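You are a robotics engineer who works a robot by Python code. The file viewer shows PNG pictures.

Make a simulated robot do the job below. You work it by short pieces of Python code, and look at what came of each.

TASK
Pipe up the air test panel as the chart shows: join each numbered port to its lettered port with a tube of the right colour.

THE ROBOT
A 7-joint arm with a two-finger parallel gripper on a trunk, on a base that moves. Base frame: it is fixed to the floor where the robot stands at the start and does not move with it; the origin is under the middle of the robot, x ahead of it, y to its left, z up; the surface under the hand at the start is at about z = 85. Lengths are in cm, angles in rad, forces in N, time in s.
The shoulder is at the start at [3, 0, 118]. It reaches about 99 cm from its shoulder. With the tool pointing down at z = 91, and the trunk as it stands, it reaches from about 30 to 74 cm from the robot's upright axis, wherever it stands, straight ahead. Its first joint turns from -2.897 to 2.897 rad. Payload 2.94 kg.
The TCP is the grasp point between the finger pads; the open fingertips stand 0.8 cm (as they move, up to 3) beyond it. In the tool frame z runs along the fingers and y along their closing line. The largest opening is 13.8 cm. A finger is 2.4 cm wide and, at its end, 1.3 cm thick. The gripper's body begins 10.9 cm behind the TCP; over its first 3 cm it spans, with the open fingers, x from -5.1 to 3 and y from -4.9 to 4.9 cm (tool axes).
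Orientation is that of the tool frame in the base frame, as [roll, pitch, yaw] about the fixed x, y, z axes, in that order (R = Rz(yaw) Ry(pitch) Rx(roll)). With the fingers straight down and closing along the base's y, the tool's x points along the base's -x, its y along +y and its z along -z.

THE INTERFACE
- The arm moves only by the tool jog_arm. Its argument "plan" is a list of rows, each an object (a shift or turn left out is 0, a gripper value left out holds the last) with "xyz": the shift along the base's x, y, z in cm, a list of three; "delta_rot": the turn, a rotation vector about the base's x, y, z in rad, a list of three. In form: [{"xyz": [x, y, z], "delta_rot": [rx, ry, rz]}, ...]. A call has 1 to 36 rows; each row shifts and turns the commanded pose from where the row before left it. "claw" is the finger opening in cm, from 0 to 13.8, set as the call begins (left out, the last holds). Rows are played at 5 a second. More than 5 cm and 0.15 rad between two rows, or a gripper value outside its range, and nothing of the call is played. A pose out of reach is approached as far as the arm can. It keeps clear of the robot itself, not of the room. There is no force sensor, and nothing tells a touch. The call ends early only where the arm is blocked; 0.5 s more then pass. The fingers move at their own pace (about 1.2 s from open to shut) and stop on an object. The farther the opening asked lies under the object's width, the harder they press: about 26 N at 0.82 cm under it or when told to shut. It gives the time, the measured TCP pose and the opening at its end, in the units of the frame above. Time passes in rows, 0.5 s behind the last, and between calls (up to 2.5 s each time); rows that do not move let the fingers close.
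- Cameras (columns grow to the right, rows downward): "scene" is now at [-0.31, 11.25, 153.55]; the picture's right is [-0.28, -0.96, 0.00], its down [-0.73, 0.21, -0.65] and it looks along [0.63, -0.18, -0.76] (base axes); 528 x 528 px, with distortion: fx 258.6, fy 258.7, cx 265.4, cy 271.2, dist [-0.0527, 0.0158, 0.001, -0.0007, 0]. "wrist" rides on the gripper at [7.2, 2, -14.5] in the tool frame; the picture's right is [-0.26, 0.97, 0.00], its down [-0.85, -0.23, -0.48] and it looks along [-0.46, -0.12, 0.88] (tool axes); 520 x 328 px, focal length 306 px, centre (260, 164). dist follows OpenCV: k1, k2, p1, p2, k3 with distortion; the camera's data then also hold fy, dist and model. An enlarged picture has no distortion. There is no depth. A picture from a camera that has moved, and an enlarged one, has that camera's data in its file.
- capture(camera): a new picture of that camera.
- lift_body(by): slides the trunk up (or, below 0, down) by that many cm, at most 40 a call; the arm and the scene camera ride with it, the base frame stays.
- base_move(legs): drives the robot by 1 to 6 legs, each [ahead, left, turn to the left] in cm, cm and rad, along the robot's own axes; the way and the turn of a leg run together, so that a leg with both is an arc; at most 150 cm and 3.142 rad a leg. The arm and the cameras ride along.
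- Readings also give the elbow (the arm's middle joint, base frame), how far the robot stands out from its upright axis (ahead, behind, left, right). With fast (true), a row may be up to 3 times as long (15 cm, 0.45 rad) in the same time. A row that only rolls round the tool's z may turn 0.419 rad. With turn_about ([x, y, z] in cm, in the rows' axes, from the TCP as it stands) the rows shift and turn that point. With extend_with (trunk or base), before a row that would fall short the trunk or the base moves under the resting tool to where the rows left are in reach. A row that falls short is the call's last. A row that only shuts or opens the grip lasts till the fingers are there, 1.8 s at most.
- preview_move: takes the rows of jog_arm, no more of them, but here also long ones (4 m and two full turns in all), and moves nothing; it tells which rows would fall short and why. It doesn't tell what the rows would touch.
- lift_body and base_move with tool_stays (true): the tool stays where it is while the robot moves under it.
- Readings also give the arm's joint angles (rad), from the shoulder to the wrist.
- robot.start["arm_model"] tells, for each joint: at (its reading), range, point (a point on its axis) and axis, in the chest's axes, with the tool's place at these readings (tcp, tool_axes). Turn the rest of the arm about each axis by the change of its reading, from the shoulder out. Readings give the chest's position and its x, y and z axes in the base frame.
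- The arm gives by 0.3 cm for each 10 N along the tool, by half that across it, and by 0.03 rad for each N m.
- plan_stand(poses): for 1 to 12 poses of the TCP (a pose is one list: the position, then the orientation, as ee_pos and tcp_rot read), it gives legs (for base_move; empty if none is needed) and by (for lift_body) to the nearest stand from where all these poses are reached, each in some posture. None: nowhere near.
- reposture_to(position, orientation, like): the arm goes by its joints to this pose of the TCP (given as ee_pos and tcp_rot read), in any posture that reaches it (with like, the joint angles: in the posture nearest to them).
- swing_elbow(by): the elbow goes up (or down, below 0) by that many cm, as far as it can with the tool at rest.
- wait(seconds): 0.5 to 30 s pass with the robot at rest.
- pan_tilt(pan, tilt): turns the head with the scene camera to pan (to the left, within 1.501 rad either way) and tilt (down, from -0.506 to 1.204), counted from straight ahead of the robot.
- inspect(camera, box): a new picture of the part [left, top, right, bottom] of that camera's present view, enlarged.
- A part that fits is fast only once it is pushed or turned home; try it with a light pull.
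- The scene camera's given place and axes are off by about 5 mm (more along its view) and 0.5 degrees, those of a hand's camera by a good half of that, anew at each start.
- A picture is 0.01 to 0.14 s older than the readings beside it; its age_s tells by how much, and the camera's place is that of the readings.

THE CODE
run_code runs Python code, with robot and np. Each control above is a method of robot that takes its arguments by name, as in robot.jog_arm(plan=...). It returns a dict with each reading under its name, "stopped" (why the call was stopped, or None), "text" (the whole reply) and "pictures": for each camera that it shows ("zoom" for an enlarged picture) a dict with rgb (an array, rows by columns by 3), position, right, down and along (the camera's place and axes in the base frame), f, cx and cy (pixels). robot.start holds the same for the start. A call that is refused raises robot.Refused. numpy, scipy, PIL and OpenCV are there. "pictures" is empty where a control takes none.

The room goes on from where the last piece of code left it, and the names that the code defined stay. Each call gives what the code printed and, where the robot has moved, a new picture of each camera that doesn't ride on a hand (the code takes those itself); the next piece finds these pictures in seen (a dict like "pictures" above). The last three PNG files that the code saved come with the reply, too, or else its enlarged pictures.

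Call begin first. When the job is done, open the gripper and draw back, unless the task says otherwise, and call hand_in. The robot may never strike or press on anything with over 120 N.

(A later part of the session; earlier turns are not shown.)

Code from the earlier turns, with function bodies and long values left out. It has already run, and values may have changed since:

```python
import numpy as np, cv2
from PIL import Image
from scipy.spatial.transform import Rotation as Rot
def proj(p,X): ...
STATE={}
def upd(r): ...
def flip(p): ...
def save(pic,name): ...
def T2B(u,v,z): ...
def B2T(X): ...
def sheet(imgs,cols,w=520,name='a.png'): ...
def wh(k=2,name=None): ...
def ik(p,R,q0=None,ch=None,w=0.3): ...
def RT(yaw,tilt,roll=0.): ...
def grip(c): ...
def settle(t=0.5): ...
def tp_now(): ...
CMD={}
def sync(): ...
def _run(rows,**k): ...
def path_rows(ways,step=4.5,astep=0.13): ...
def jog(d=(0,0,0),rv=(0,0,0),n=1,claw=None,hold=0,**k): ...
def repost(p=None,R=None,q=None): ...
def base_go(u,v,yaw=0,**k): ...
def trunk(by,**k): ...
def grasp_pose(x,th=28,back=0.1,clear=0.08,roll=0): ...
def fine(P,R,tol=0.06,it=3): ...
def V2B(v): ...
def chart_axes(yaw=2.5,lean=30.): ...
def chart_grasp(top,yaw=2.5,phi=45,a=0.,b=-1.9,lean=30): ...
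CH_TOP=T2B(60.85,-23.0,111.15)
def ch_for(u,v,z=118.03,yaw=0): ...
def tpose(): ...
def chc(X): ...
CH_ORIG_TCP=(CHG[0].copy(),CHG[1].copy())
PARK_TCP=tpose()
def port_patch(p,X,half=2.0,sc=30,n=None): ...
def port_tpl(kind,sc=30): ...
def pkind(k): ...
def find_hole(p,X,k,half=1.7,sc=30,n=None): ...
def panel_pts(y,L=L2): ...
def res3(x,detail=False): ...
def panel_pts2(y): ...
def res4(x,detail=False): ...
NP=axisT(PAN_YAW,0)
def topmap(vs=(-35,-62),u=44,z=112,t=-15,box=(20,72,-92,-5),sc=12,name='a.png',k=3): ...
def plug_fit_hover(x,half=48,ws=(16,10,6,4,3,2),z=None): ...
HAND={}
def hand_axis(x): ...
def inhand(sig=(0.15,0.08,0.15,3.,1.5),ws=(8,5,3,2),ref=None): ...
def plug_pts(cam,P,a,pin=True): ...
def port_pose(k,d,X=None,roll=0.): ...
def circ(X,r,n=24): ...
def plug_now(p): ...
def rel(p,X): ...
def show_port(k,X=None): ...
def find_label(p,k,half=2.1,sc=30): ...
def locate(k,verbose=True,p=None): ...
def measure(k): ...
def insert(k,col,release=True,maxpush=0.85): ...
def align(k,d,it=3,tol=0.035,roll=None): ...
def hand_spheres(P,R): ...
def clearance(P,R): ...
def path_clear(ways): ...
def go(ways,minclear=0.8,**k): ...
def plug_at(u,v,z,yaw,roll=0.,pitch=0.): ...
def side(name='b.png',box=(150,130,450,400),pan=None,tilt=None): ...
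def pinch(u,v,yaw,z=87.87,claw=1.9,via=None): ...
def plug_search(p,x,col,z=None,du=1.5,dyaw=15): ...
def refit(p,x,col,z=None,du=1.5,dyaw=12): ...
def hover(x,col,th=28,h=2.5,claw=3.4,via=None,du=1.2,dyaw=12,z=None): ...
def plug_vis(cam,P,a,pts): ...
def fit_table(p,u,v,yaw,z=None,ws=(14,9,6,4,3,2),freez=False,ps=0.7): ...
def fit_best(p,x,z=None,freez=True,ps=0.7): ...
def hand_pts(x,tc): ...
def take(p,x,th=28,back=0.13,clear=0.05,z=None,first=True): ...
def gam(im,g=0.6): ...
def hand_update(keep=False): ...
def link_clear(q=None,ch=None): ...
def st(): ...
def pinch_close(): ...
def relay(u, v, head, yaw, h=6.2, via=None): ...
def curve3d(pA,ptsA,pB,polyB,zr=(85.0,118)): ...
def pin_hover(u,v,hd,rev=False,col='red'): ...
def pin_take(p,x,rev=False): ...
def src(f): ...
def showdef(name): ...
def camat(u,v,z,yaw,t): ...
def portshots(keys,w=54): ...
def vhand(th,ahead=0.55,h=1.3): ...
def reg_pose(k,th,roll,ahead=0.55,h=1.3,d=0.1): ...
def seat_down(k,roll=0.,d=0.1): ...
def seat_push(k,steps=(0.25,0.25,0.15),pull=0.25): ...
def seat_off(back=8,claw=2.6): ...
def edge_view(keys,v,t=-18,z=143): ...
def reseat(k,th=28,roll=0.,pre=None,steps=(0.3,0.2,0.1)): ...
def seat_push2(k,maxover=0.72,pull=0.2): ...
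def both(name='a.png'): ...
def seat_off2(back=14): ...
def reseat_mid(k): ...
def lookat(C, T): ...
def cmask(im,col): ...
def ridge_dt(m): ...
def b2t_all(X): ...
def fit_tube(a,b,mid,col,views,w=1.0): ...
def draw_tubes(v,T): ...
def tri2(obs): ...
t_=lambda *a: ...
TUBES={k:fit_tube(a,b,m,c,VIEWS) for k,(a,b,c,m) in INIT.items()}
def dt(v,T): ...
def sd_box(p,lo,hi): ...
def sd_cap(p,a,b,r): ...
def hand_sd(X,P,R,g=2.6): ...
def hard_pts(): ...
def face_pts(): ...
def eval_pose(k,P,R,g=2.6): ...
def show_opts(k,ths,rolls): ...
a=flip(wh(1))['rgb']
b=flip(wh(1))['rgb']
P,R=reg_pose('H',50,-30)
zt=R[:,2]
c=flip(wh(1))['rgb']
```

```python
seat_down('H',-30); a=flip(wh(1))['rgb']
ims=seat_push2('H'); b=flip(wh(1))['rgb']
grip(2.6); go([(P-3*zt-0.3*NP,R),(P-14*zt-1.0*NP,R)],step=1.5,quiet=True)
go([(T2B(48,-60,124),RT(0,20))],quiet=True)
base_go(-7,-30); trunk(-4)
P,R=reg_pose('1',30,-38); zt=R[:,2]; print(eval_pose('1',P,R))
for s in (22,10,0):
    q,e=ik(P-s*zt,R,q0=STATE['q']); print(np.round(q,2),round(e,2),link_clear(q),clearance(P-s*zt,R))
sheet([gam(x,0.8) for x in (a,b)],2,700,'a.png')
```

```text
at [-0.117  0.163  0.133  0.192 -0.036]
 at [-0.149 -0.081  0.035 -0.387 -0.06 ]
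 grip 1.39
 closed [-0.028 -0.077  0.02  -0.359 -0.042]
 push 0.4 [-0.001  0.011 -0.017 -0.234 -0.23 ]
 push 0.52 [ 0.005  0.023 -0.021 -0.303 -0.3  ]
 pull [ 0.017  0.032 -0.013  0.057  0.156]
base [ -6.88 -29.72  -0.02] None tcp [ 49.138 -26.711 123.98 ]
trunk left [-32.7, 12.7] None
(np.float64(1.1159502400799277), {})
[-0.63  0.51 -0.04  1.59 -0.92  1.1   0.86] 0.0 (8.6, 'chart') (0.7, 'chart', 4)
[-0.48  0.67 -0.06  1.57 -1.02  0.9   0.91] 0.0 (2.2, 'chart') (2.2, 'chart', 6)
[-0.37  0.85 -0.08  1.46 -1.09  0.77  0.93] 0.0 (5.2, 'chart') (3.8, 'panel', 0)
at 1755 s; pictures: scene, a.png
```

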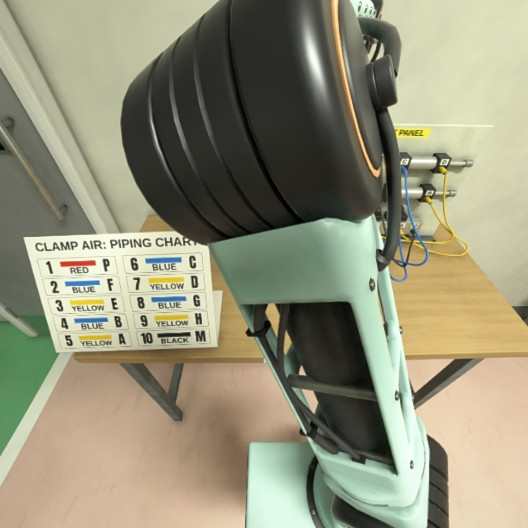

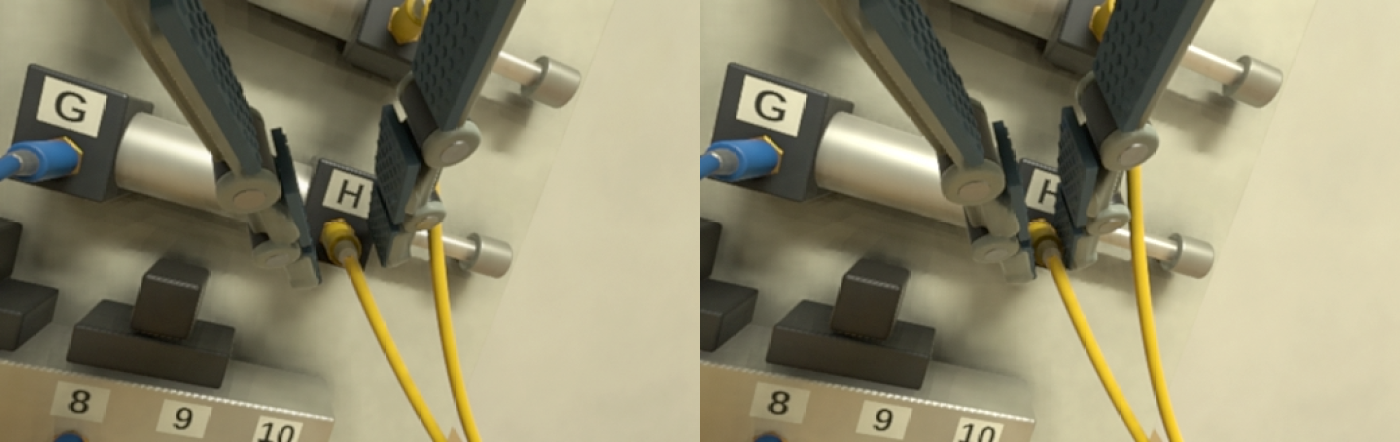

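```python
print(STATE['q'])
for th,roll in [(20,-35),(22,-30),(25,-32),(22,-38),(30,-30)]:
    P,R=reg_pose('1',th,roll); zt=R[:,2]; out=[]
    for s in (0,4,8,12,16,20):
        Ps=P-s*zt-(0.3*NP if s else 0); q,e=ik(Ps,R,q0=STATE['q']); h,pen=eval_pose('1',Ps,R)
        out.append((s,round(float(h),1),pen,link_clear(q)[0],clearance(Ps,R)[:2]))
    print(th,roll)
    for o_ in out: print('   ',o_)
```

```text
[-1.131, 0.475, -1.497, 1.543, 0.607, 1.237, -0.401]
20 -35
    (0, 1.0, {}, 7.1, (2.1, 'panel'))
    (4, 3.6, {}, 7.3, (3.8, 'panel'))
    (8, 4.2, {}, 7.7, (5.2, 'panel'))
    (12, 4.7, {}, 8.7, (6.6, 'panel'))
    (16, 6.6, {}, 10.5, (4.3, 'chart'))
    (20, 9.8, {}, 12.7, (3.4, 'chart'))
22 -30
    (0, 1.0, {}, 7.9, (2.5, 'panel'))
    (4, 3.2, {}, 8.9, (4.3, 'panel'))
    (8, 3.7, {}, 9.0, (5.8, 'panel'))
    (12, 4.0, {}, 9.8, (7.3, 'panel'))
    (16, 5.9, {}, 11.5, (5.9, 'chart'))
    (20, 9.1, {}, 13.8, (5.3, 'chart'))
25 -32
    (0, 1.0, {}, 8.1, (3.0, 'panel'))
    (4, 3.8, {}, 7.1, (5.0, 'panel'))
    (8, 4.4, {}, 6.8, (6.7, 'panel'))
    (12, 4.7, {}, 7.5, (7.2, 'chart'))
    (16, 6.6, {}, 9.2, (4.9, 'chart'))
    (20, 9.8, {}, 11.7, (3.8, 'chart'))
22 -38
    (0, 1.1, {}, 6.4, (2.5, 'panel'))
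    (4, 4.2, {}, 5.5, (4.3, 'panel'))
    (8, 4.8, {}, 5.6, (5.8, 'panel'))
    (12, 5.3, {}, 6.6, (5.7, 'chart'))
    (16, 7.4, {}, 8.3, (3.0, 'chart'))
    (20, 10.5, {}, 10.4, (1.3, 'chart'))
30 -30
    (0, 1.0, {}, 8.1, (3.8, 'panel'))
    (4, 4.3, {}, 6.6, (6.1, 'panel'))
    (8, 4.8, {}, 5.8, (5.8, 'chart'))
    (12, 5.0, {}, 6.4, (6.4, 'chart'))
    (16, 7.0, {}, 8.2, (6.2, 'chart'))
    (20, 10.2, {}, 10.7, (5.0, 'chart'))
at 1755 s; pictures: none, as the robot has not moved
```

```python
r=upd(robot.swing_elbow(by=12)); sync(); print(STATE['q'],link_clear())
P,R=reg_pose('1',25,-30); zt=R[:,2]
go([(P-22*zt+[0,0,4],R)],claw=2.6,quiet=True); print(STATE['q'],link_clear())
go([(P-12*zt-0.3*NP,R)],step=2,quiet=True); settle(); a=flip(wh(1))['rgb']; print(STATE['q'],link_clear())
if link_clear()[0]>3:
    go([(P-3*zt-0.3*NP,R)],step=1.5,quiet=True); settle(); print(STATE['q'],link_clear())
b=flip(wh(1))['rgb']
sheet([gam(a,0.8),gam(b,0.8)],2,780,'a.png')
```

```text
[-0.93, 0.243, -1.051, 1.538, 0.265, 1.138, -0.157] (27.9, 'chart')
[-1.131, 0.681, -1.059, 1.37, -0.007, 1.052, 0.162] (17.8, 'chart')
[-0.984, 0.831, -0.969, 1.477, 0.087, 0.777, 0.136] (8.2, 'chart')
[-0.815, 0.962, -0.871, 1.422, 0.133, 0.649, 0.108] (5.6, 'chart')
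at 1763 s; pictures: scene, a.png
```

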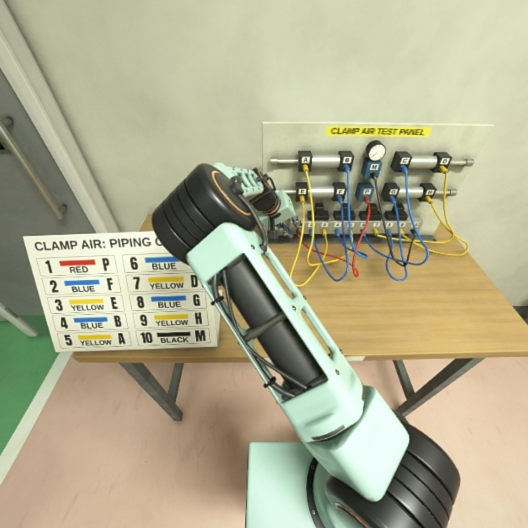

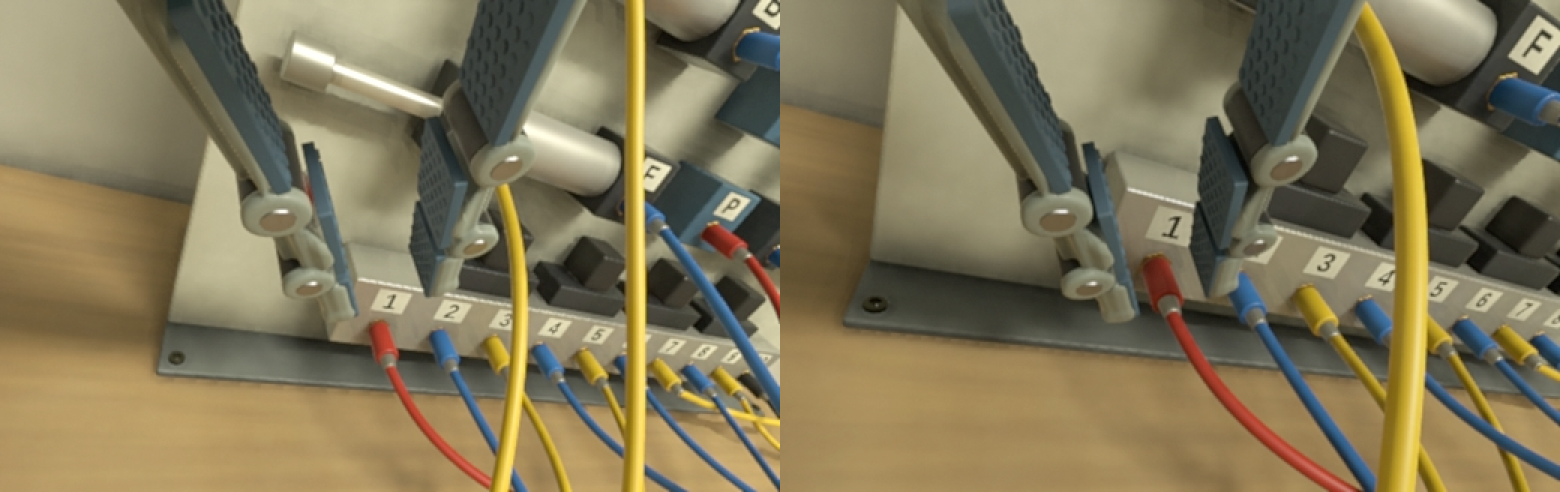

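```python
seat_down('1',-30); a=flip(wh(1))['rgb']; print(link_clear())
ims=seat_push2('1'); b=flip(wh(1))['rgb']
grip(2.6); go([(P-3*zt-0.3*NP,R),(P-12*zt-0.3*NP,R),(P-22*zt+[0,0,4],R)],step=1.5,quiet=True)
sheet([gam(x,0.8) for x in (a,b)],2,700,'a.png')
show_opts('3',(25,30,35),(-5,-8,-12))
show_opts('4',(35,40),(12,15,18)); show_opts('5',(32,35,38),(0,-3,-6)); HAND.clear()
```

```text
at [-0.102 -0.026  0.277 -0.003  0.046]
 at [-0.08  -0.043  0.005  0.032  0.058]
(5.4, 'chart')
 grip 1.39
 closed [-0.078 -0.045 -0.002  0.034  0.056]
 push 0.4 [ 0.     0.002  0.    -0.184 -0.329]
 push 0.52 [ 0.095  0.04   0.008 -0.207 -0.346]
 push 0.64 [ 0.183  0.015  0.003 -0.303 -0.298]
 push 0.76 [ 0.177  0.016 -0.006 -0.356 -0.518]
 pull [ 0.176  0.014 -0.004  0.054  0.362]
3 25 -5 0.5 {'2F': (1.6, 2), '4B': (1.1, 3)}
3 25 -8 0.7 {'5A': (0.4, 2), '2F': (1.3, 2), '4B': (0.4, 3)}
3 25 -12 0.5 {'5A': (1.4, 3), '2F': (0.5, 2)}
3 30 -5 1.0 {'2F': (1.4, 2), '4B': (1.2, 3)}
3 30 -8 0.9 {'5A': (0.3, 2), '2F': (1.5, 2), '4B': (0.5, 3)}
3 30 -12 0.6 {'5A': (1.4, 3), '2F': (0.8, 3)}
3 35 -5 1.0 {'2F': (1.5, 3), '4B': (1.3, 3)}
3 35 -8 0.9 {'5A': (0.3, 2), '2F': (1.5, 2), '4B': (0.6, 3)}
3 35 -12 0.6 {'5A': (1.3, 3), '2F': (1.0, 3)}
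4 35 12 0.7 {'2F': (0.6, 2), '4B': (0.5, 3), '1P': (1.5, 2), '10M': (0.4, 3)}
4 35 15 0.5 {'2F': (0.1, 2), '1P': (1.4, 1), '10M': (1.0, 3)}
4 35 18 0.4 {'1P': (0.9, 3), '10M': (1.6, 3)}
4 40 12 0.7 {'2F': (0.5, 2), '4B': (0.6, 3), '1P': (1.4, 2)}
4 40 15 0.6 {'2F': (0.1, 2), '1P': (1.1, 1), '10M': (0.5, 3)}
4 40 18 0.4 {'4B': (0.1, 4), '1P': (0.8, 3), '10M': (1.0, 3)}
5 32 0 1.2 {'10M': (1.7, 3), '1P': (0.4, 0)}
5 32 -3 1.1 {'10M': (1.0, 3), '1P': (0.9, 1)}
5 32 -6 1.0 {'2F': (0.1, 3), '4B': (0.8, 3), '1P': (1.4, 1), '10M': (0.3, 3)}
5 35 0 1.2 {'10M': (1.5, 3), '1P': (0.2, 0)}
5 35 -3 1.1 {'10M': (0.9, 3), '1P': (0.6, 1)}
5 35 -6 1.0 {'4B': (0.6, 3), '1P': (1.1, 1), '10M': (0.2, 3)}
5 38 0 1.2 {'4B': (0.3, 4), '1P': (0.1, 3), '10M': (1.4, 3)}
5 38 -3 1.1 {'4B': (0.4, 4), '1P': (0.4, 1), '10M': (0.8, 3)}
5 38 -6 1.0 {'4B': (0.5, 3), '1P': (0.8, 1), '10M': (0.1, 3)}
at 1778 s; pictures: scene, a.png
```

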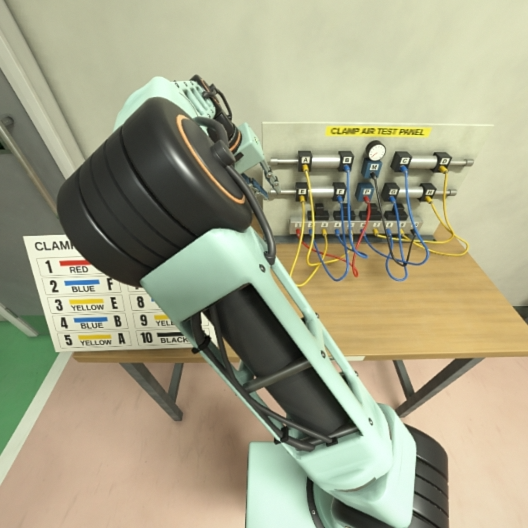

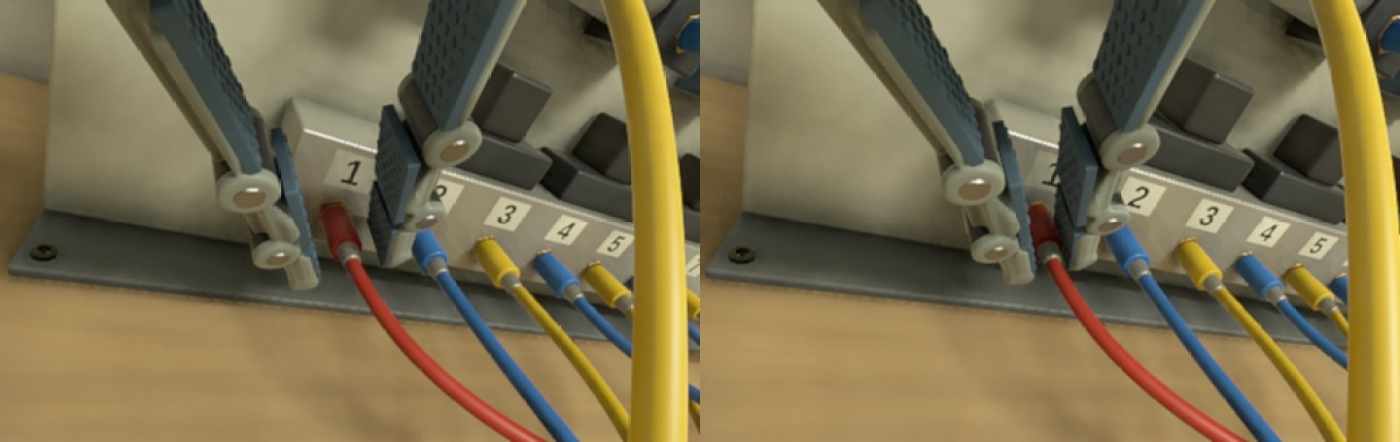

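```python
go([(T2B(50,-30,122),RT(0,28))],quiet=True)
r=upd(robot.swing_elbow(by=12)); sync(); print(STATE['q'])
base_go(-6,-24); print(STATE['q'],link_clear())
P,R=reg_pose('3',30,-10); zt=R[:,2]
go([(P-26*zt-0.3*NP,R)],claw=2.6,quiet=True)
go([(P-15*zt-0.3*NP,R)],step=1.5,quiet=True); settle(); a=flip(wh(1))['rgb']
go([(P-8*zt-0.3*NP,R)],step=1.0,quiet=True); settle(); b=flip(wh(1))['rgb']; print(STATE['q'],link_clear())
def scz(box):
    return robot.inspect(camera='scene',box=list(box))['pictures']['zoom']['rgb']
def scz_at(X,w=70):
    p=robot.capture(camera='scene')['pictures']['scene']; c=proj(p,X)[0]; x=int(np.clip(c[0],w,528-w)); y=int(np.clip(c[1],w,528-w)); return scz((x-w,y-w,x+w,y+w))
Image.fromarray(cv2.resize(scz_at(T2B(56,-36,101)),(800,800),interpolation=cv2.INTER_CUBIC)).save('b.png')
sheet([gam(a,0.8),gam(b,0.8)],2,780,'a.png')
```

```text
[-0.962, 0.131, -1.08, 1.607, 0.188, 0.984, -0.154]
base [ -5.89 -23.83   0.27] None tcp [ 51.091 -24.415 122.27 ]
[-0.962, 0.131, -1.08, 1.607, 0.188, 0.984, -0.154] (24.5, 'chart')
[-0.36, 0.579, -0.677, 1.719, 0.648, 0.463, -0.698] (15.7, 'panel')
at 1789 s; pictures: scene, b.png, a.png
```

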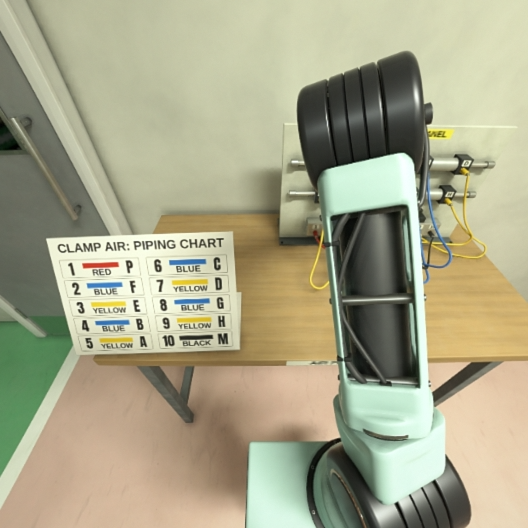

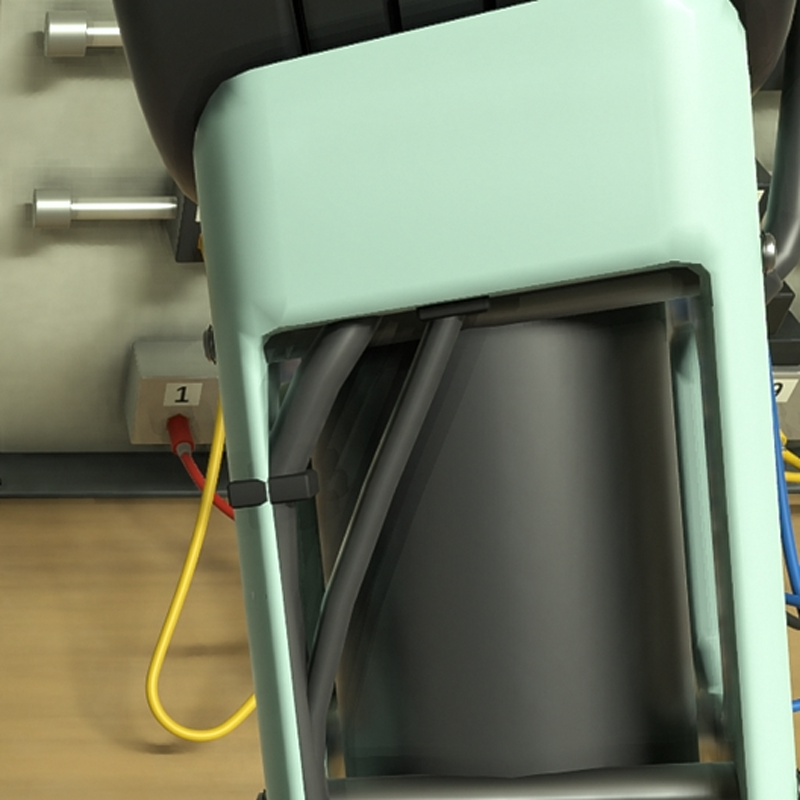

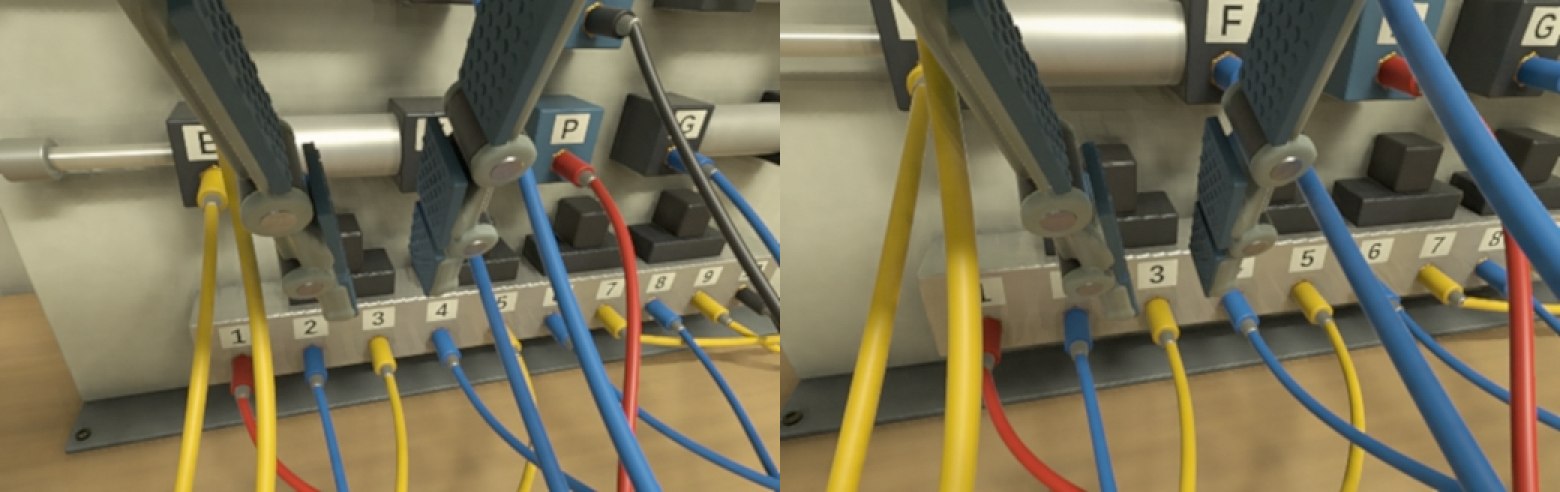

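```python
go([(P-3*zt-0.3*NP,R)],step=0.8,quiet=True); settle(); a=flip(wh(1))['rgb']; print(measure('3'))
seat_down('3',-10); b=flip(wh(1))['rgb']
sheet([gam(a,0.8),gam(b,0.8)],2,780,'a.png')
```

```text
[-1.918  0.298  2.496 -0.223  0.078]
 at [-0.171  0.293  0.108  0.209  0.087]
 at [-0.028 -0.042  0.017 -0.254  0.139]
at 1795 s; pictures: scene, a.png
```

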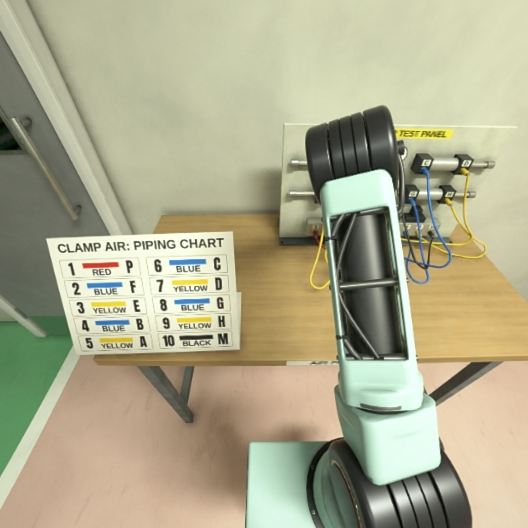

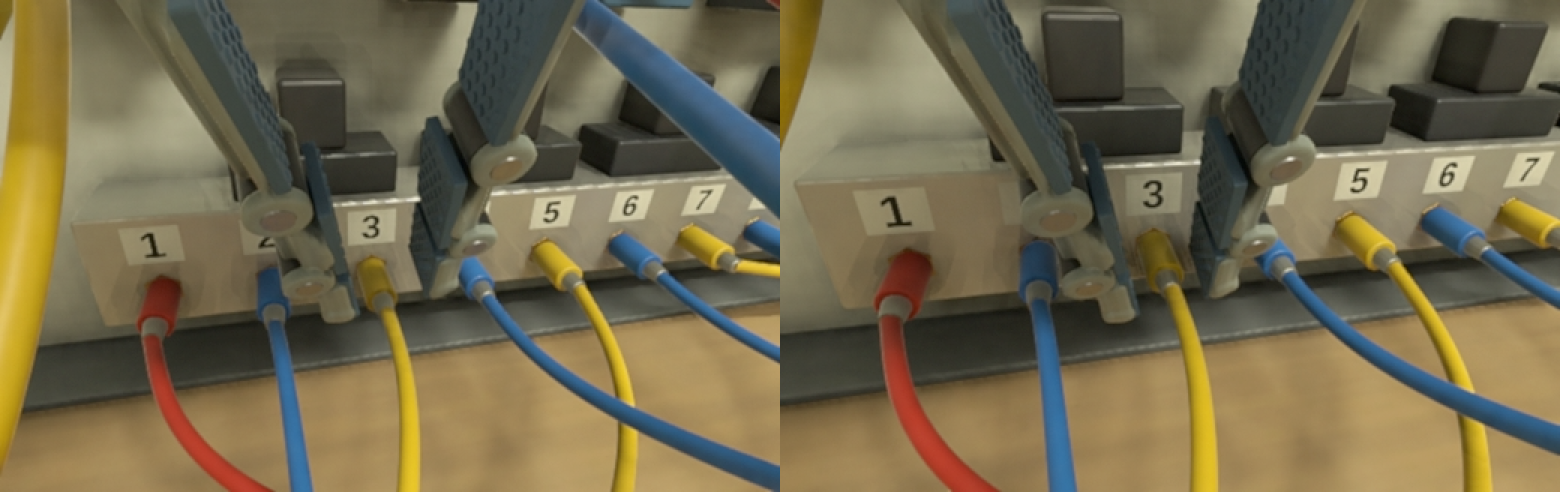

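```python
ims=seat_push2('3'); grip(2.6)
go([(P-3*zt-0.3*NP,R),(P-8*zt-0.3*NP,R)],step=1.0,quiet=True); settle(); a=flip(wh(1))['rgb']
go([(P-15*zt-0.3*NP,R)],step=1.0,quiet=True); settle(); b=flip(wh(1))['rgb']
sheet([gam(a,0.8),gam(b,0.8)],2,780,'a.png')
```

```text
grip 1.4
 closed [-0.041 -0.032  0.025 -0.201  0.113]
 push 0.4 [ 0.093  0.003 -0.001  0.336 -0.282]
 push 0.52 [ 0.099  0.002 -0.005  0.271 -0.333]
 pull [ 0.098  0.005 -0.001  0.272 -0.109]
at 1807 s; pictures: scene, a.png
```

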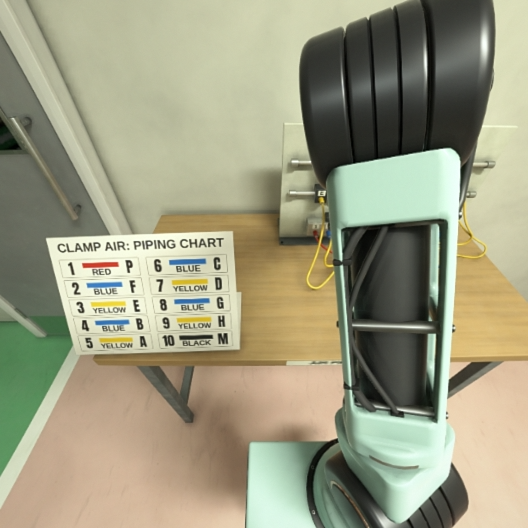

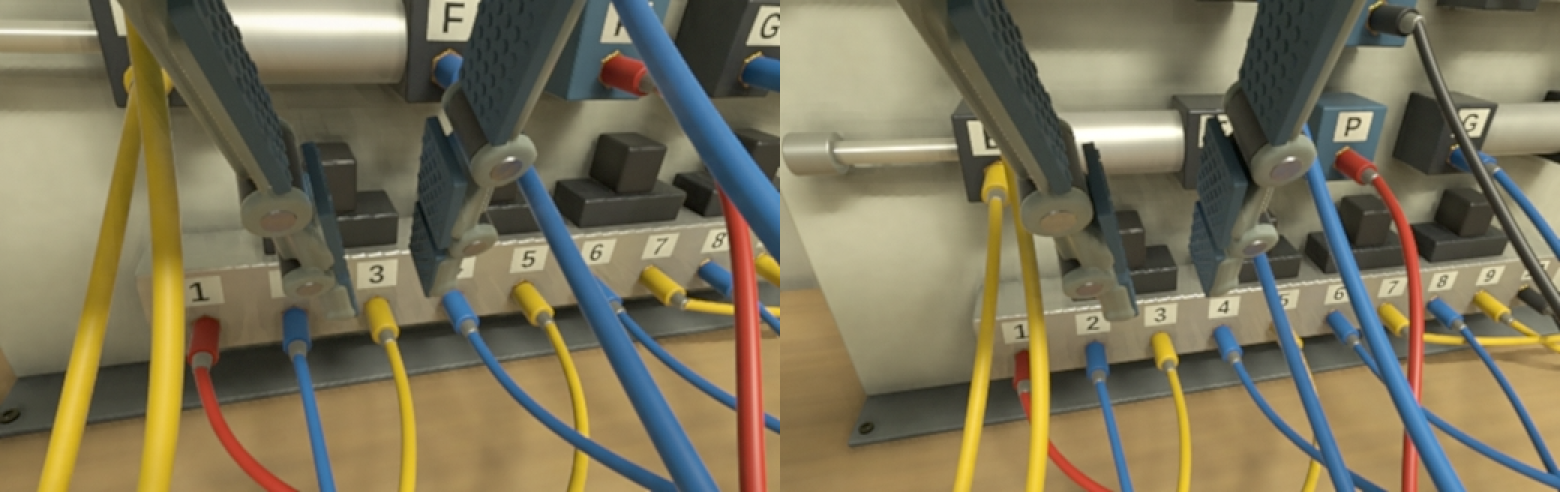

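```python
go([(P-28*zt-0.3*NP,R)],step=2,quiet=True)
base_go(-6,-34)
P,R=reg_pose('5',35,-3); zt=R[:,2]
for s in (20,17,15,13,11,9,7,5,3,0):
    Ps=P-s*zt-(0.3*NP if s else 0); out=[]
    for n in ('1P','10M','4B','2F'):
        p=(TUBES[n]-Ps)@R; i=np.where((np.abs(p[:,0])<1.5)&(p[:,2]<3.3)&(p[:,2]>-11))[0]
        if len(i): out.append((n,np.round(p[i].mean(0)[1:],1).tolist()))
    print(s,out)
go([(P-28*zt-0.3*NP,R)],claw=4,quiet=True); go([(P-17*zt-0.3*NP,R)],step=1.5,quiet=True); settle(); both()
```

```text
base [ -5.91 -34.48   0.32] None tcp [ 50.319 -42.063 116.86 ]
20 []
17 [('4B', [5.7, 0.9])]
15 [('10M', [-5.0, 2.2]), ('4B', [5.7, -1.1]), ('2F', [6.5, 2.9])]
13 [('1P', [-1.4, 2.8]), ('10M', [-5.0, 0.2]), ('4B', [5.7, -3.1]), ('2F', [6.5, 1.0])]
11 [('1P', [-1.4, 0.8]), ('10M', [-5.0, -1.8]), ('4B', [5.7, -5.1]), ('2F', [6.5, -1.0])]
9 [('1P', [-1.4, -1.2]), ('10M', [-5.0, -3.8]), ('4B', [5.7, -7.1]), ('2F', [6.5, -3.0])]
7 [('1P', [-1.4, -3.2]), ('10M', [-5.0, -5.8]), ('4B', [5.7, -9.1]), ('2F', [6.5, -5.0])]
5 [('1P', [-1.4, -5.2]), ('10M', [-5.0, -7.8]), ('4B', [5.7, -11.0]), ('2F', [6.5, -7.0])]
3 [('1P', [-1.4, -7.2]), ('10M', [-5.0, -9.8]), ('2F', [6.5, -9.0])]
0 [('1P', [5.0, -6.7]), ('4B', [4.6, 1.3]), ('2F', [13.7, 0.7])]
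at 1815 s; pictures: scene, a.png
```

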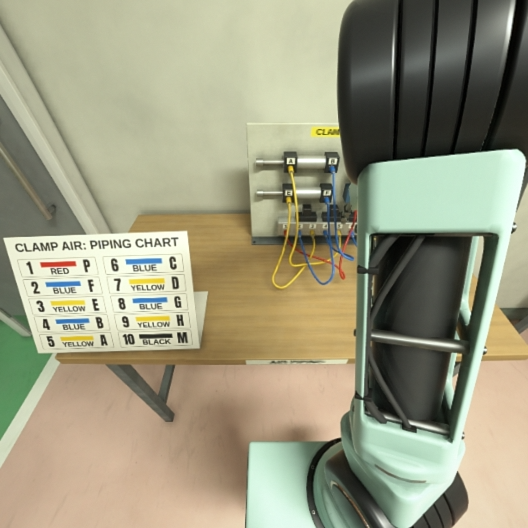

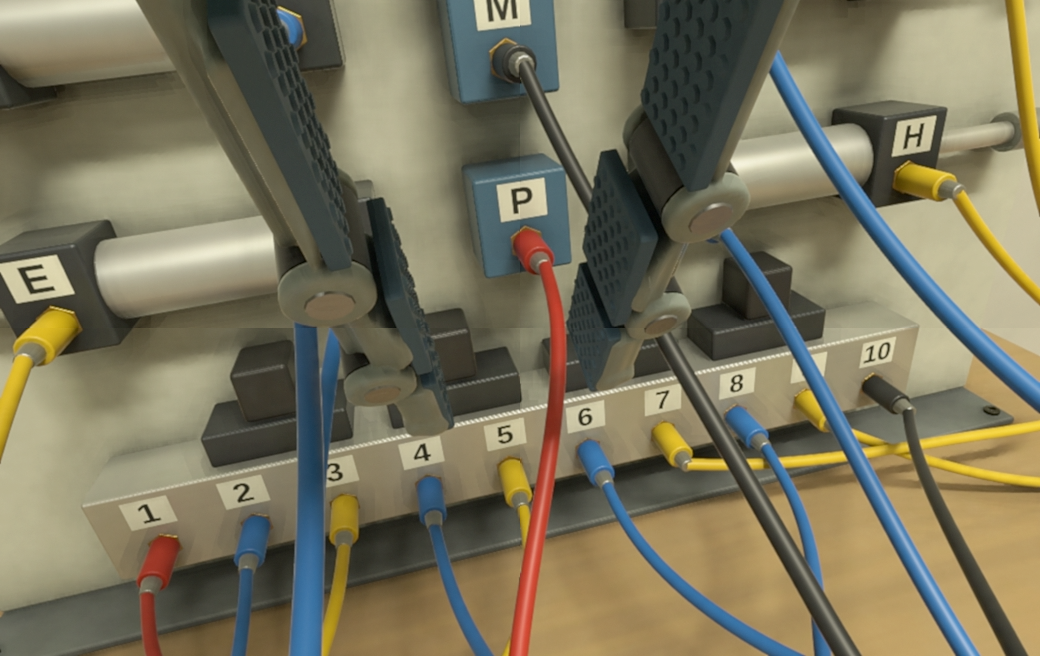

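```python
go([(P-8*zt-0.3*NP,R)],step=1.0,quiet=True); settle(); a=flip(wh(1))['rgb']
go([(P-4*zt-0.3*NP,R)],step=0.8,quiet=True); grip(2.6); go([(P-2.5*zt-0.3*NP,R)],step=0.8,quiet=True); print(measure('5')); b=flip(wh(1))['rgb']
sheet([gam(a,0.8),gam(b,0.8)],2,780,'a.png')
```

```text
[-1.712  0.088  1.933  0.165  0.039]
at 1822 s; pictures: scene, a.png
```

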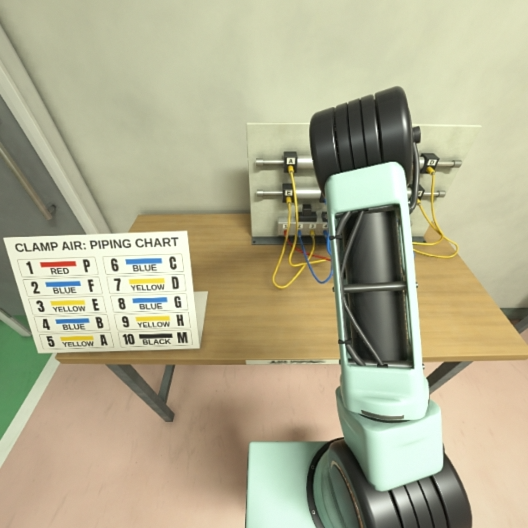

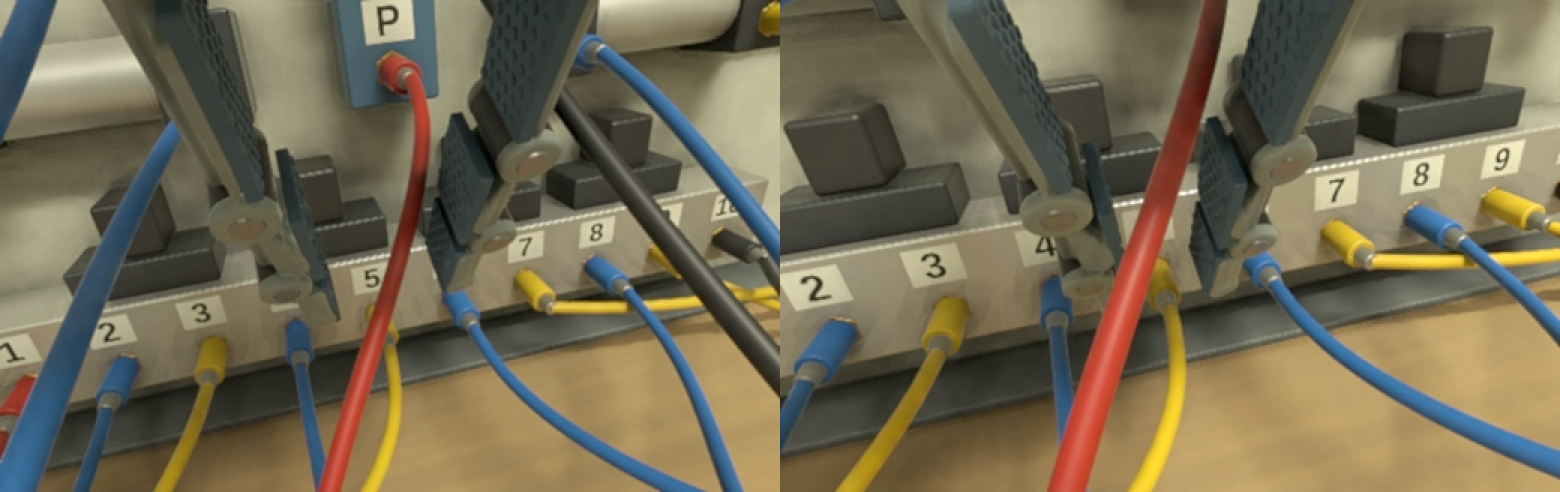

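```python
seat_down('5',-3); ims=seat_push2('5'); a=flip(wh(1))['rgb']; grip(2.6)
go([(P-3.5*zt-0.3*NP,R)],step=0.8,quiet=True)
P5,R5,zt5=P,R,zt
from scipy.spatial.transform import Slerp
for th,roll in [(38,8),(38,12),(40,15)]:
    P4,R4=reg_pose('4',th,roll); z4=R4[:,2]; sl=Slerp([0,1],Rot.from_matrix([R5,R4]))
    print(th,roll,eval_pose('4',P4,R4))
    for s in (0.33,0.66,1): print('   ',s,eval_pose('x',(1-s)*(P5-3.5*zt5-0.3*NP)+s*(P4-3.5*z4-0.3*NP),sl(s).as_matrix()))
save(dict(rgb=gam(a,0.8)),'a.png')
```

```text
at [-0.129 -0.002  0.033 -0.376 -0.102]
 grip 1.39
 closed [-0.132  0.001  0.033 -0.407 -0.088]
 push 0.4 [-0.001 -0.003  0.001  0.022 -0.299]
 push 0.52 [ 0.103 -0.003 -0.    -0.069 -0.302]
 push 0.64 [ 0.168 -0.006 -0.002  0.077 -0.291]
 push 0.76 [ 0.173 -0.014 -0.003 -0.045 -0.321]
 pull [ 0.167 -0.016  0.006  0.074  0.058]
38 8 (np.float64(0.9050158344921762), {'2F': (1.1, 3), '4B': (1.4, 3), '1P': (1.5, 2)})
    0.33 (np.float64(1.7135993994110523), {'4B': (0.2, 3), '1P': (0.7, 2)})
    0.66 (np.float64(1.5756805747071636), {'2F': (0.1, 2), '4B': (0.8, 3), '1P': (1.2, 2)})
    1 (np.float64(2.004936825749204), {'2F': (1.0, 2), '4B': (1.4, 3), '1P': (1.2, 2)})
38 12 (np.float64(0.7050546340516377), {'2F': (0.6, 2), '4B': (0.5, 3), '1P': (0.8, 2), '10M': (0.2, 3)})
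    0.33 (np.float64(1.6728144603317248), {'1P': (0.4, 2)})
    0.66 (np.float64(1.4516802703381033), {'4B': (0.2, 3), '1P': (0.8, 2)})
    1 (np.float64(1.7913612691062892), {'2F': (0.2, 2), '4B': (0.6, 3), '1P': (1.1, 2), '10M': (0.1, 3)})
40 15 (np.float64(0.5666450464854049), {'2F': (0.1, 2), '1P': (0.7, 3), '10M': (0.5, 3)})
    0.33 (np.float64(1.637286253734094), {'1P': (0.2, 2)})
    0.66 (np.float64(1.3590050888003613), {'1P': (0.4, 2)})
    1 (np.float64(1.639612377981366), {'1P': (0.5, 2), '10M': (0.1, 3)})
at 1833 s; pictures: scene, a.png
```

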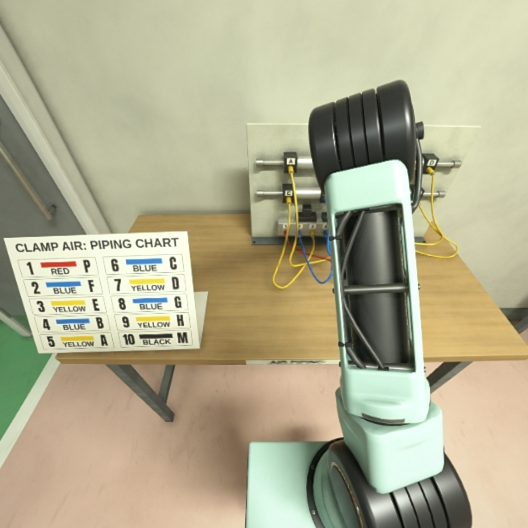

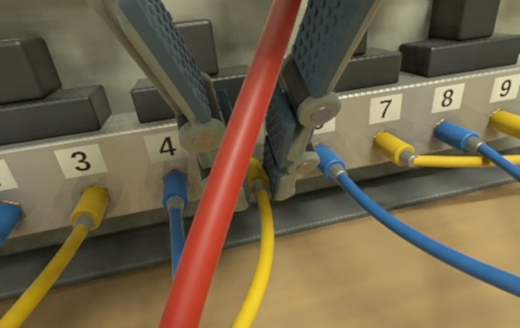

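```python
P4,R4=reg_pose('4',38,12); z4=R4[:,2]
go([(P4-3.5*z4-0.3*NP,R4)],step=0.7,astep=0.04,quiet=True); print(measure('4')); a=flip(wh(1))['rgb']
seat_down('4',12); b=flip(wh(1))['rgb']
sheet([gam(a,0.8),gam(b,0.8)],2,780,'a.png')
```

```text
[-2.498 -0.618  2.603  0.063  0.237]
 at [-0.225 -0.012  0.058  0.136 -0.3  ]
at 1838 s; pictures: scene, a.png
```

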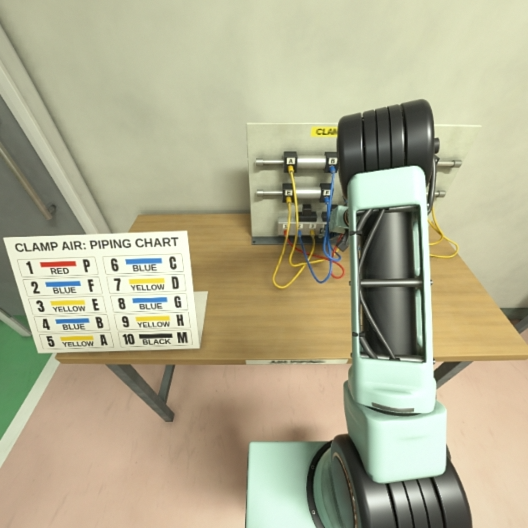

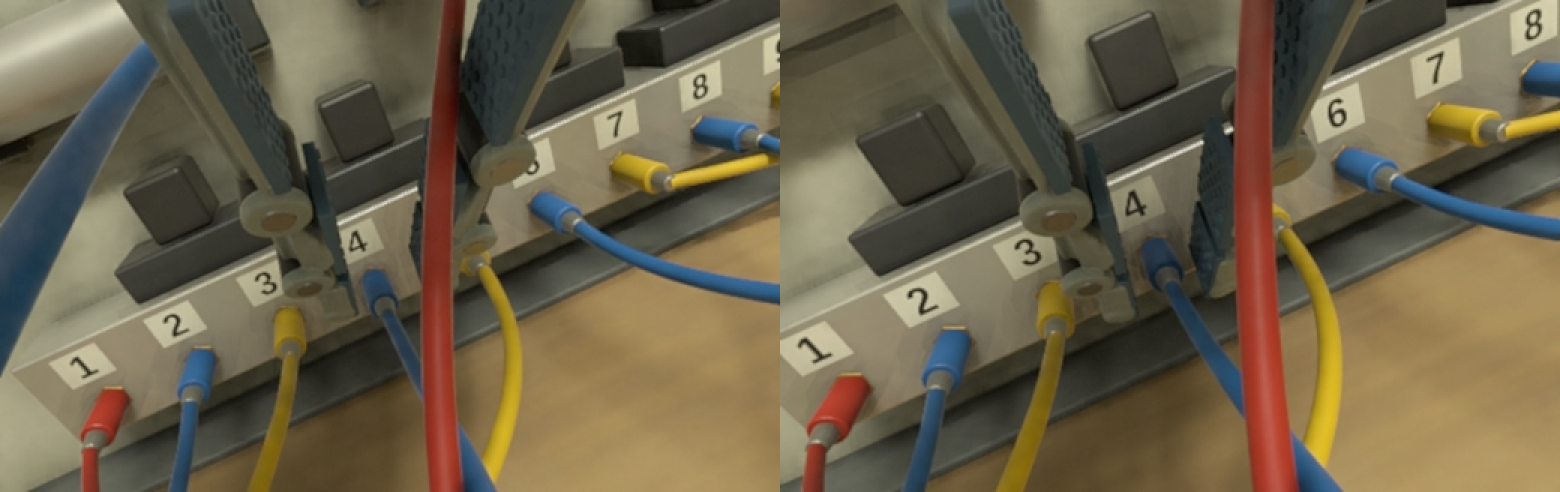

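```python
ims=seat_push2('4'); grip(2.6)
go([(P4-3.5*z4-0.3*NP,R4),(P5-3.5*zt5-0.3*NP,R5),(P5-5*zt5-0.3*NP,R5)],step=0.8,astep=0.04,quiet=True); grip(4.2)
go([(P5-9*zt5-0.3*NP,R5)],step=1.0,quiet=True); settle(); a=flip(wh(1))['rgb']
go([(P5-15*zt5-0.3*NP,R5)],step=1.0,quiet=True); settle(); b=flip(wh(1))['rgb']
sheet([gam(a,0.8),gam(b,0.8)],2,780,'a.png')
```

```text
grip 1.39
 closed [-0.222 -0.02   0.057  0.163 -0.28 ]
 push 0.4 [ 0.076 -0.005 -0.012  0.135 -0.271]
 push 0.52 [ 0.088 -0.001 -0.024  0.171 -0.414]
 pull [ 0.086 -0.006 -0.01   0.03   0.009]
at 1852 s; pictures: scene, a.png
```

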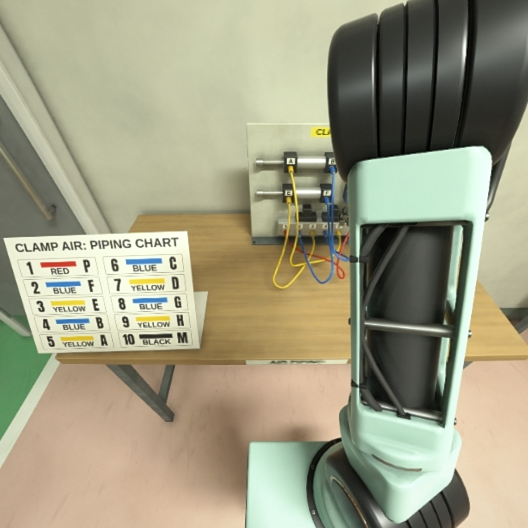

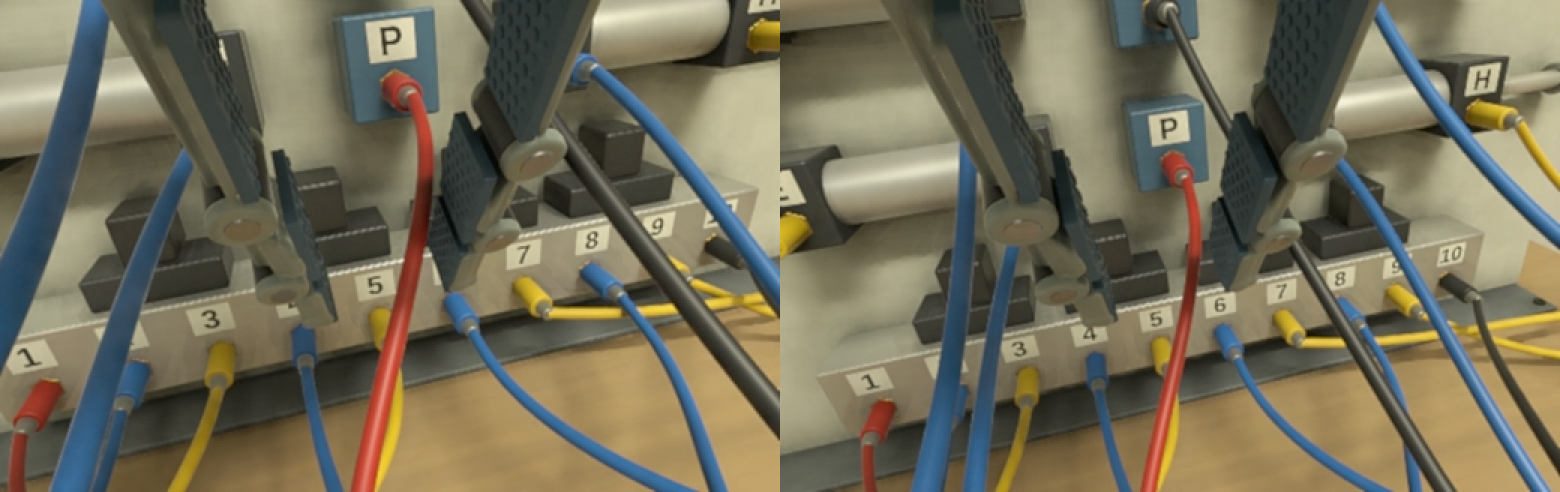

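```python
go([(P5-26*zt5-0.3*NP,R5),(T2B(46,-42,124),RT(0,20))],step=2,quiet=True); HAND.clear()
def to_edge():
    r=robot.lift_body(by=0.5); up=r['trunk travel left (down, up)'][1]; sync(); trunk(up-2)
    base_go(2,-48); r=upd(robot.swing_elbow(by=10)); sync()
    go([camat(52,-53,142,-50,0),camat(58,-53,142,-70,0),camat(60,-53,142,-90,-10)],quiet=True); print(STATE['q'])
def all_edges():
    A=edge_view(['D','H','10','9','7','6','C','M'],-53,t=-15,z=142)
    A+=edge_view(['8','G','P','M'],-40,t=-15,z=142)
    A+=edge_view(['B','F','5','4'],-29,z=142)
    A+=edge_view(['A','E','1','2','3'],-19,z=142)
    A+=edge_view(['4','2','3'],-25,z=142)
    sheet(A,6,260,'a.png')
to_edge(); all_edges()
```

```text
trunk left [-43.3, 2.0] None
base [  2.22 -48.19  -0.25] None tcp [ 53.745 -55.975 134.62 ]
[-0.335, 0.74, -1.211, 1.098, 0.827, 1.798, 0.939]
at 1873 s; pictures: scene, a.png
```

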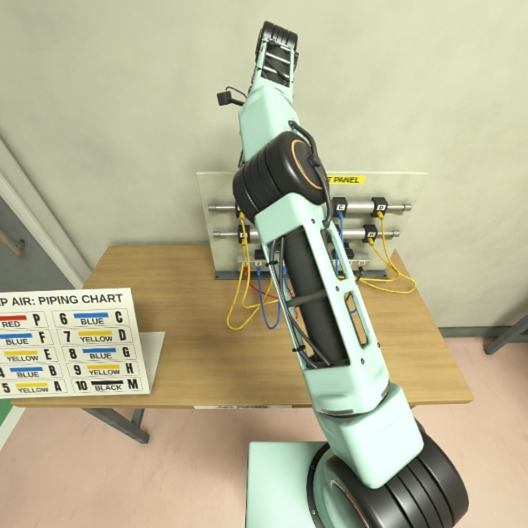

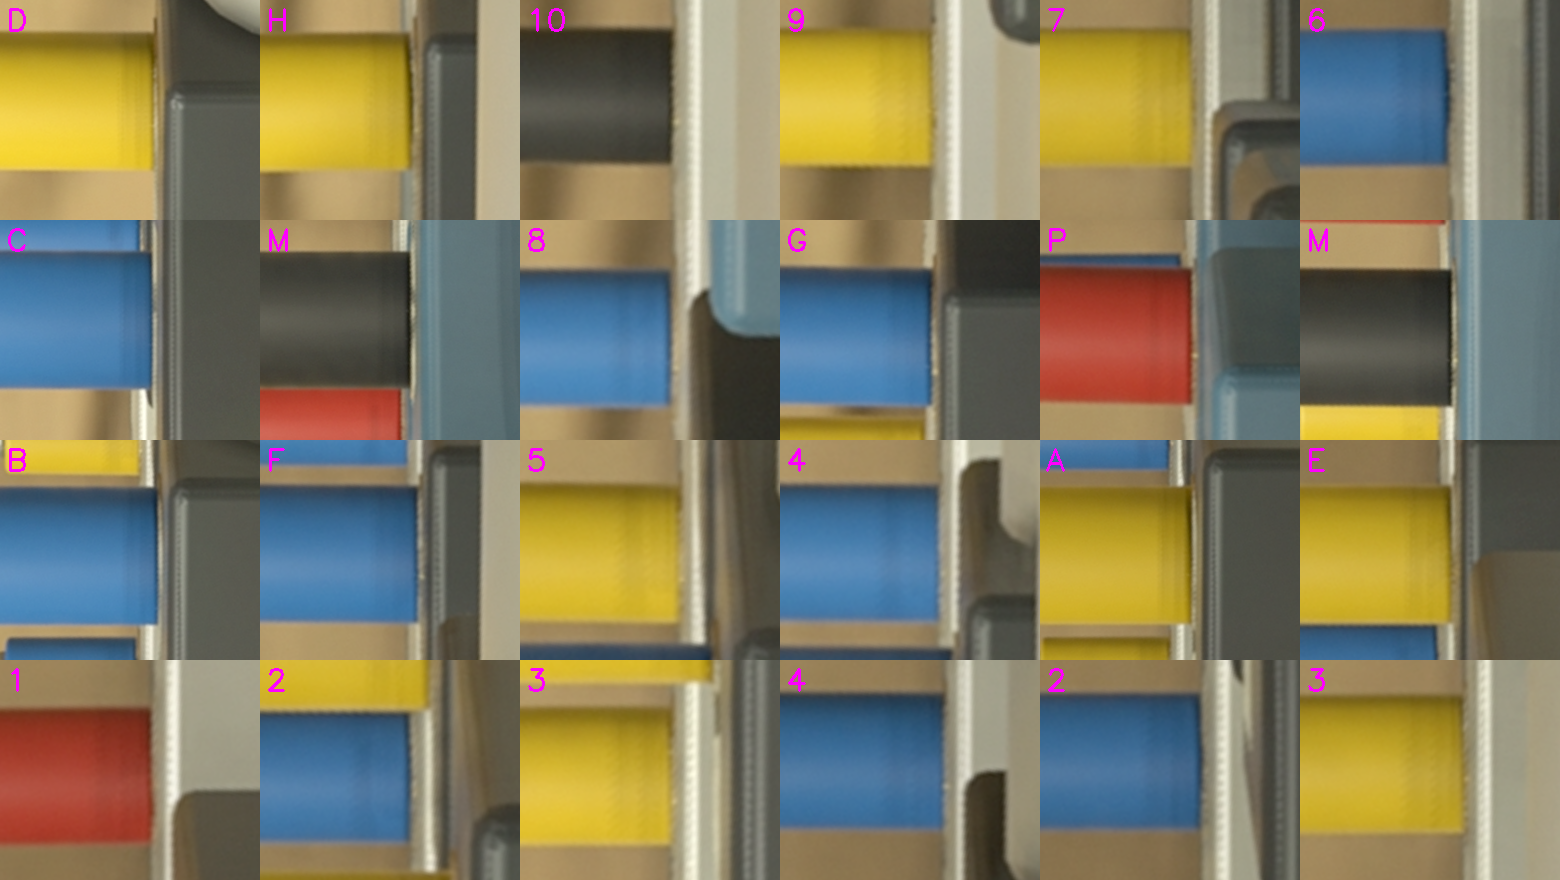

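```python
print(CH_ORIG_TCP,PARK_TCP,CH_TOP)
el,es,en=chart_axes(); print(B2T(el),B2T(es),B2T(en))
import dis
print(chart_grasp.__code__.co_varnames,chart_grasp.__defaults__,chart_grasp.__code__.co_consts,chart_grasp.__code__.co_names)
for nm,(Pp,Rr) in (('orig',CH_ORIG_TCP),('park',PARK_TCP)): print(nm,B2T(Pp),[np.round(B2T(Rr[:,i]),3) for i in range(3)])
go([camat(52,-35,142,-70,0),(T2B(46,-35,134),RT(0,10))],quiet=True)
r=upd(robot.swing_elbow(by=10)); sync(); print(STATE['q'])
base_go(-4,2); print(B2T(CMD['p']))
p=robot.capture(camera='scene')['pictures']['scene']; save(p,'a.png')
```

```text
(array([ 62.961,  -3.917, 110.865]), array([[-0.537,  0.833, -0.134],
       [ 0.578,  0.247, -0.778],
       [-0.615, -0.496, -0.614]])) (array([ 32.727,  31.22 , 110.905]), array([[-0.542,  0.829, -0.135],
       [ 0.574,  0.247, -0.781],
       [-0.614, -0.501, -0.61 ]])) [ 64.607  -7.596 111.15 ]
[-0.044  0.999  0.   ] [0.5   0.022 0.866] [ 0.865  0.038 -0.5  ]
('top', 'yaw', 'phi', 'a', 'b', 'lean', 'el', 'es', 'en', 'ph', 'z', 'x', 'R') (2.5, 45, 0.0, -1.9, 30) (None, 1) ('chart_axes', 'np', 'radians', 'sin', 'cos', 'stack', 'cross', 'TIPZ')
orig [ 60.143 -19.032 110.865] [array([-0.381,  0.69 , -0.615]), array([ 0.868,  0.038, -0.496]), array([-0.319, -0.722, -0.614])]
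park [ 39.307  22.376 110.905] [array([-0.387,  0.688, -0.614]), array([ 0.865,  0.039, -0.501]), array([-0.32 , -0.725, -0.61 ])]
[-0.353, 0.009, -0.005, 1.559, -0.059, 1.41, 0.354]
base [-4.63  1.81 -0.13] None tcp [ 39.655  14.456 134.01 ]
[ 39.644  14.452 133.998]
at 1884 s; pictures: scene, a.png
```

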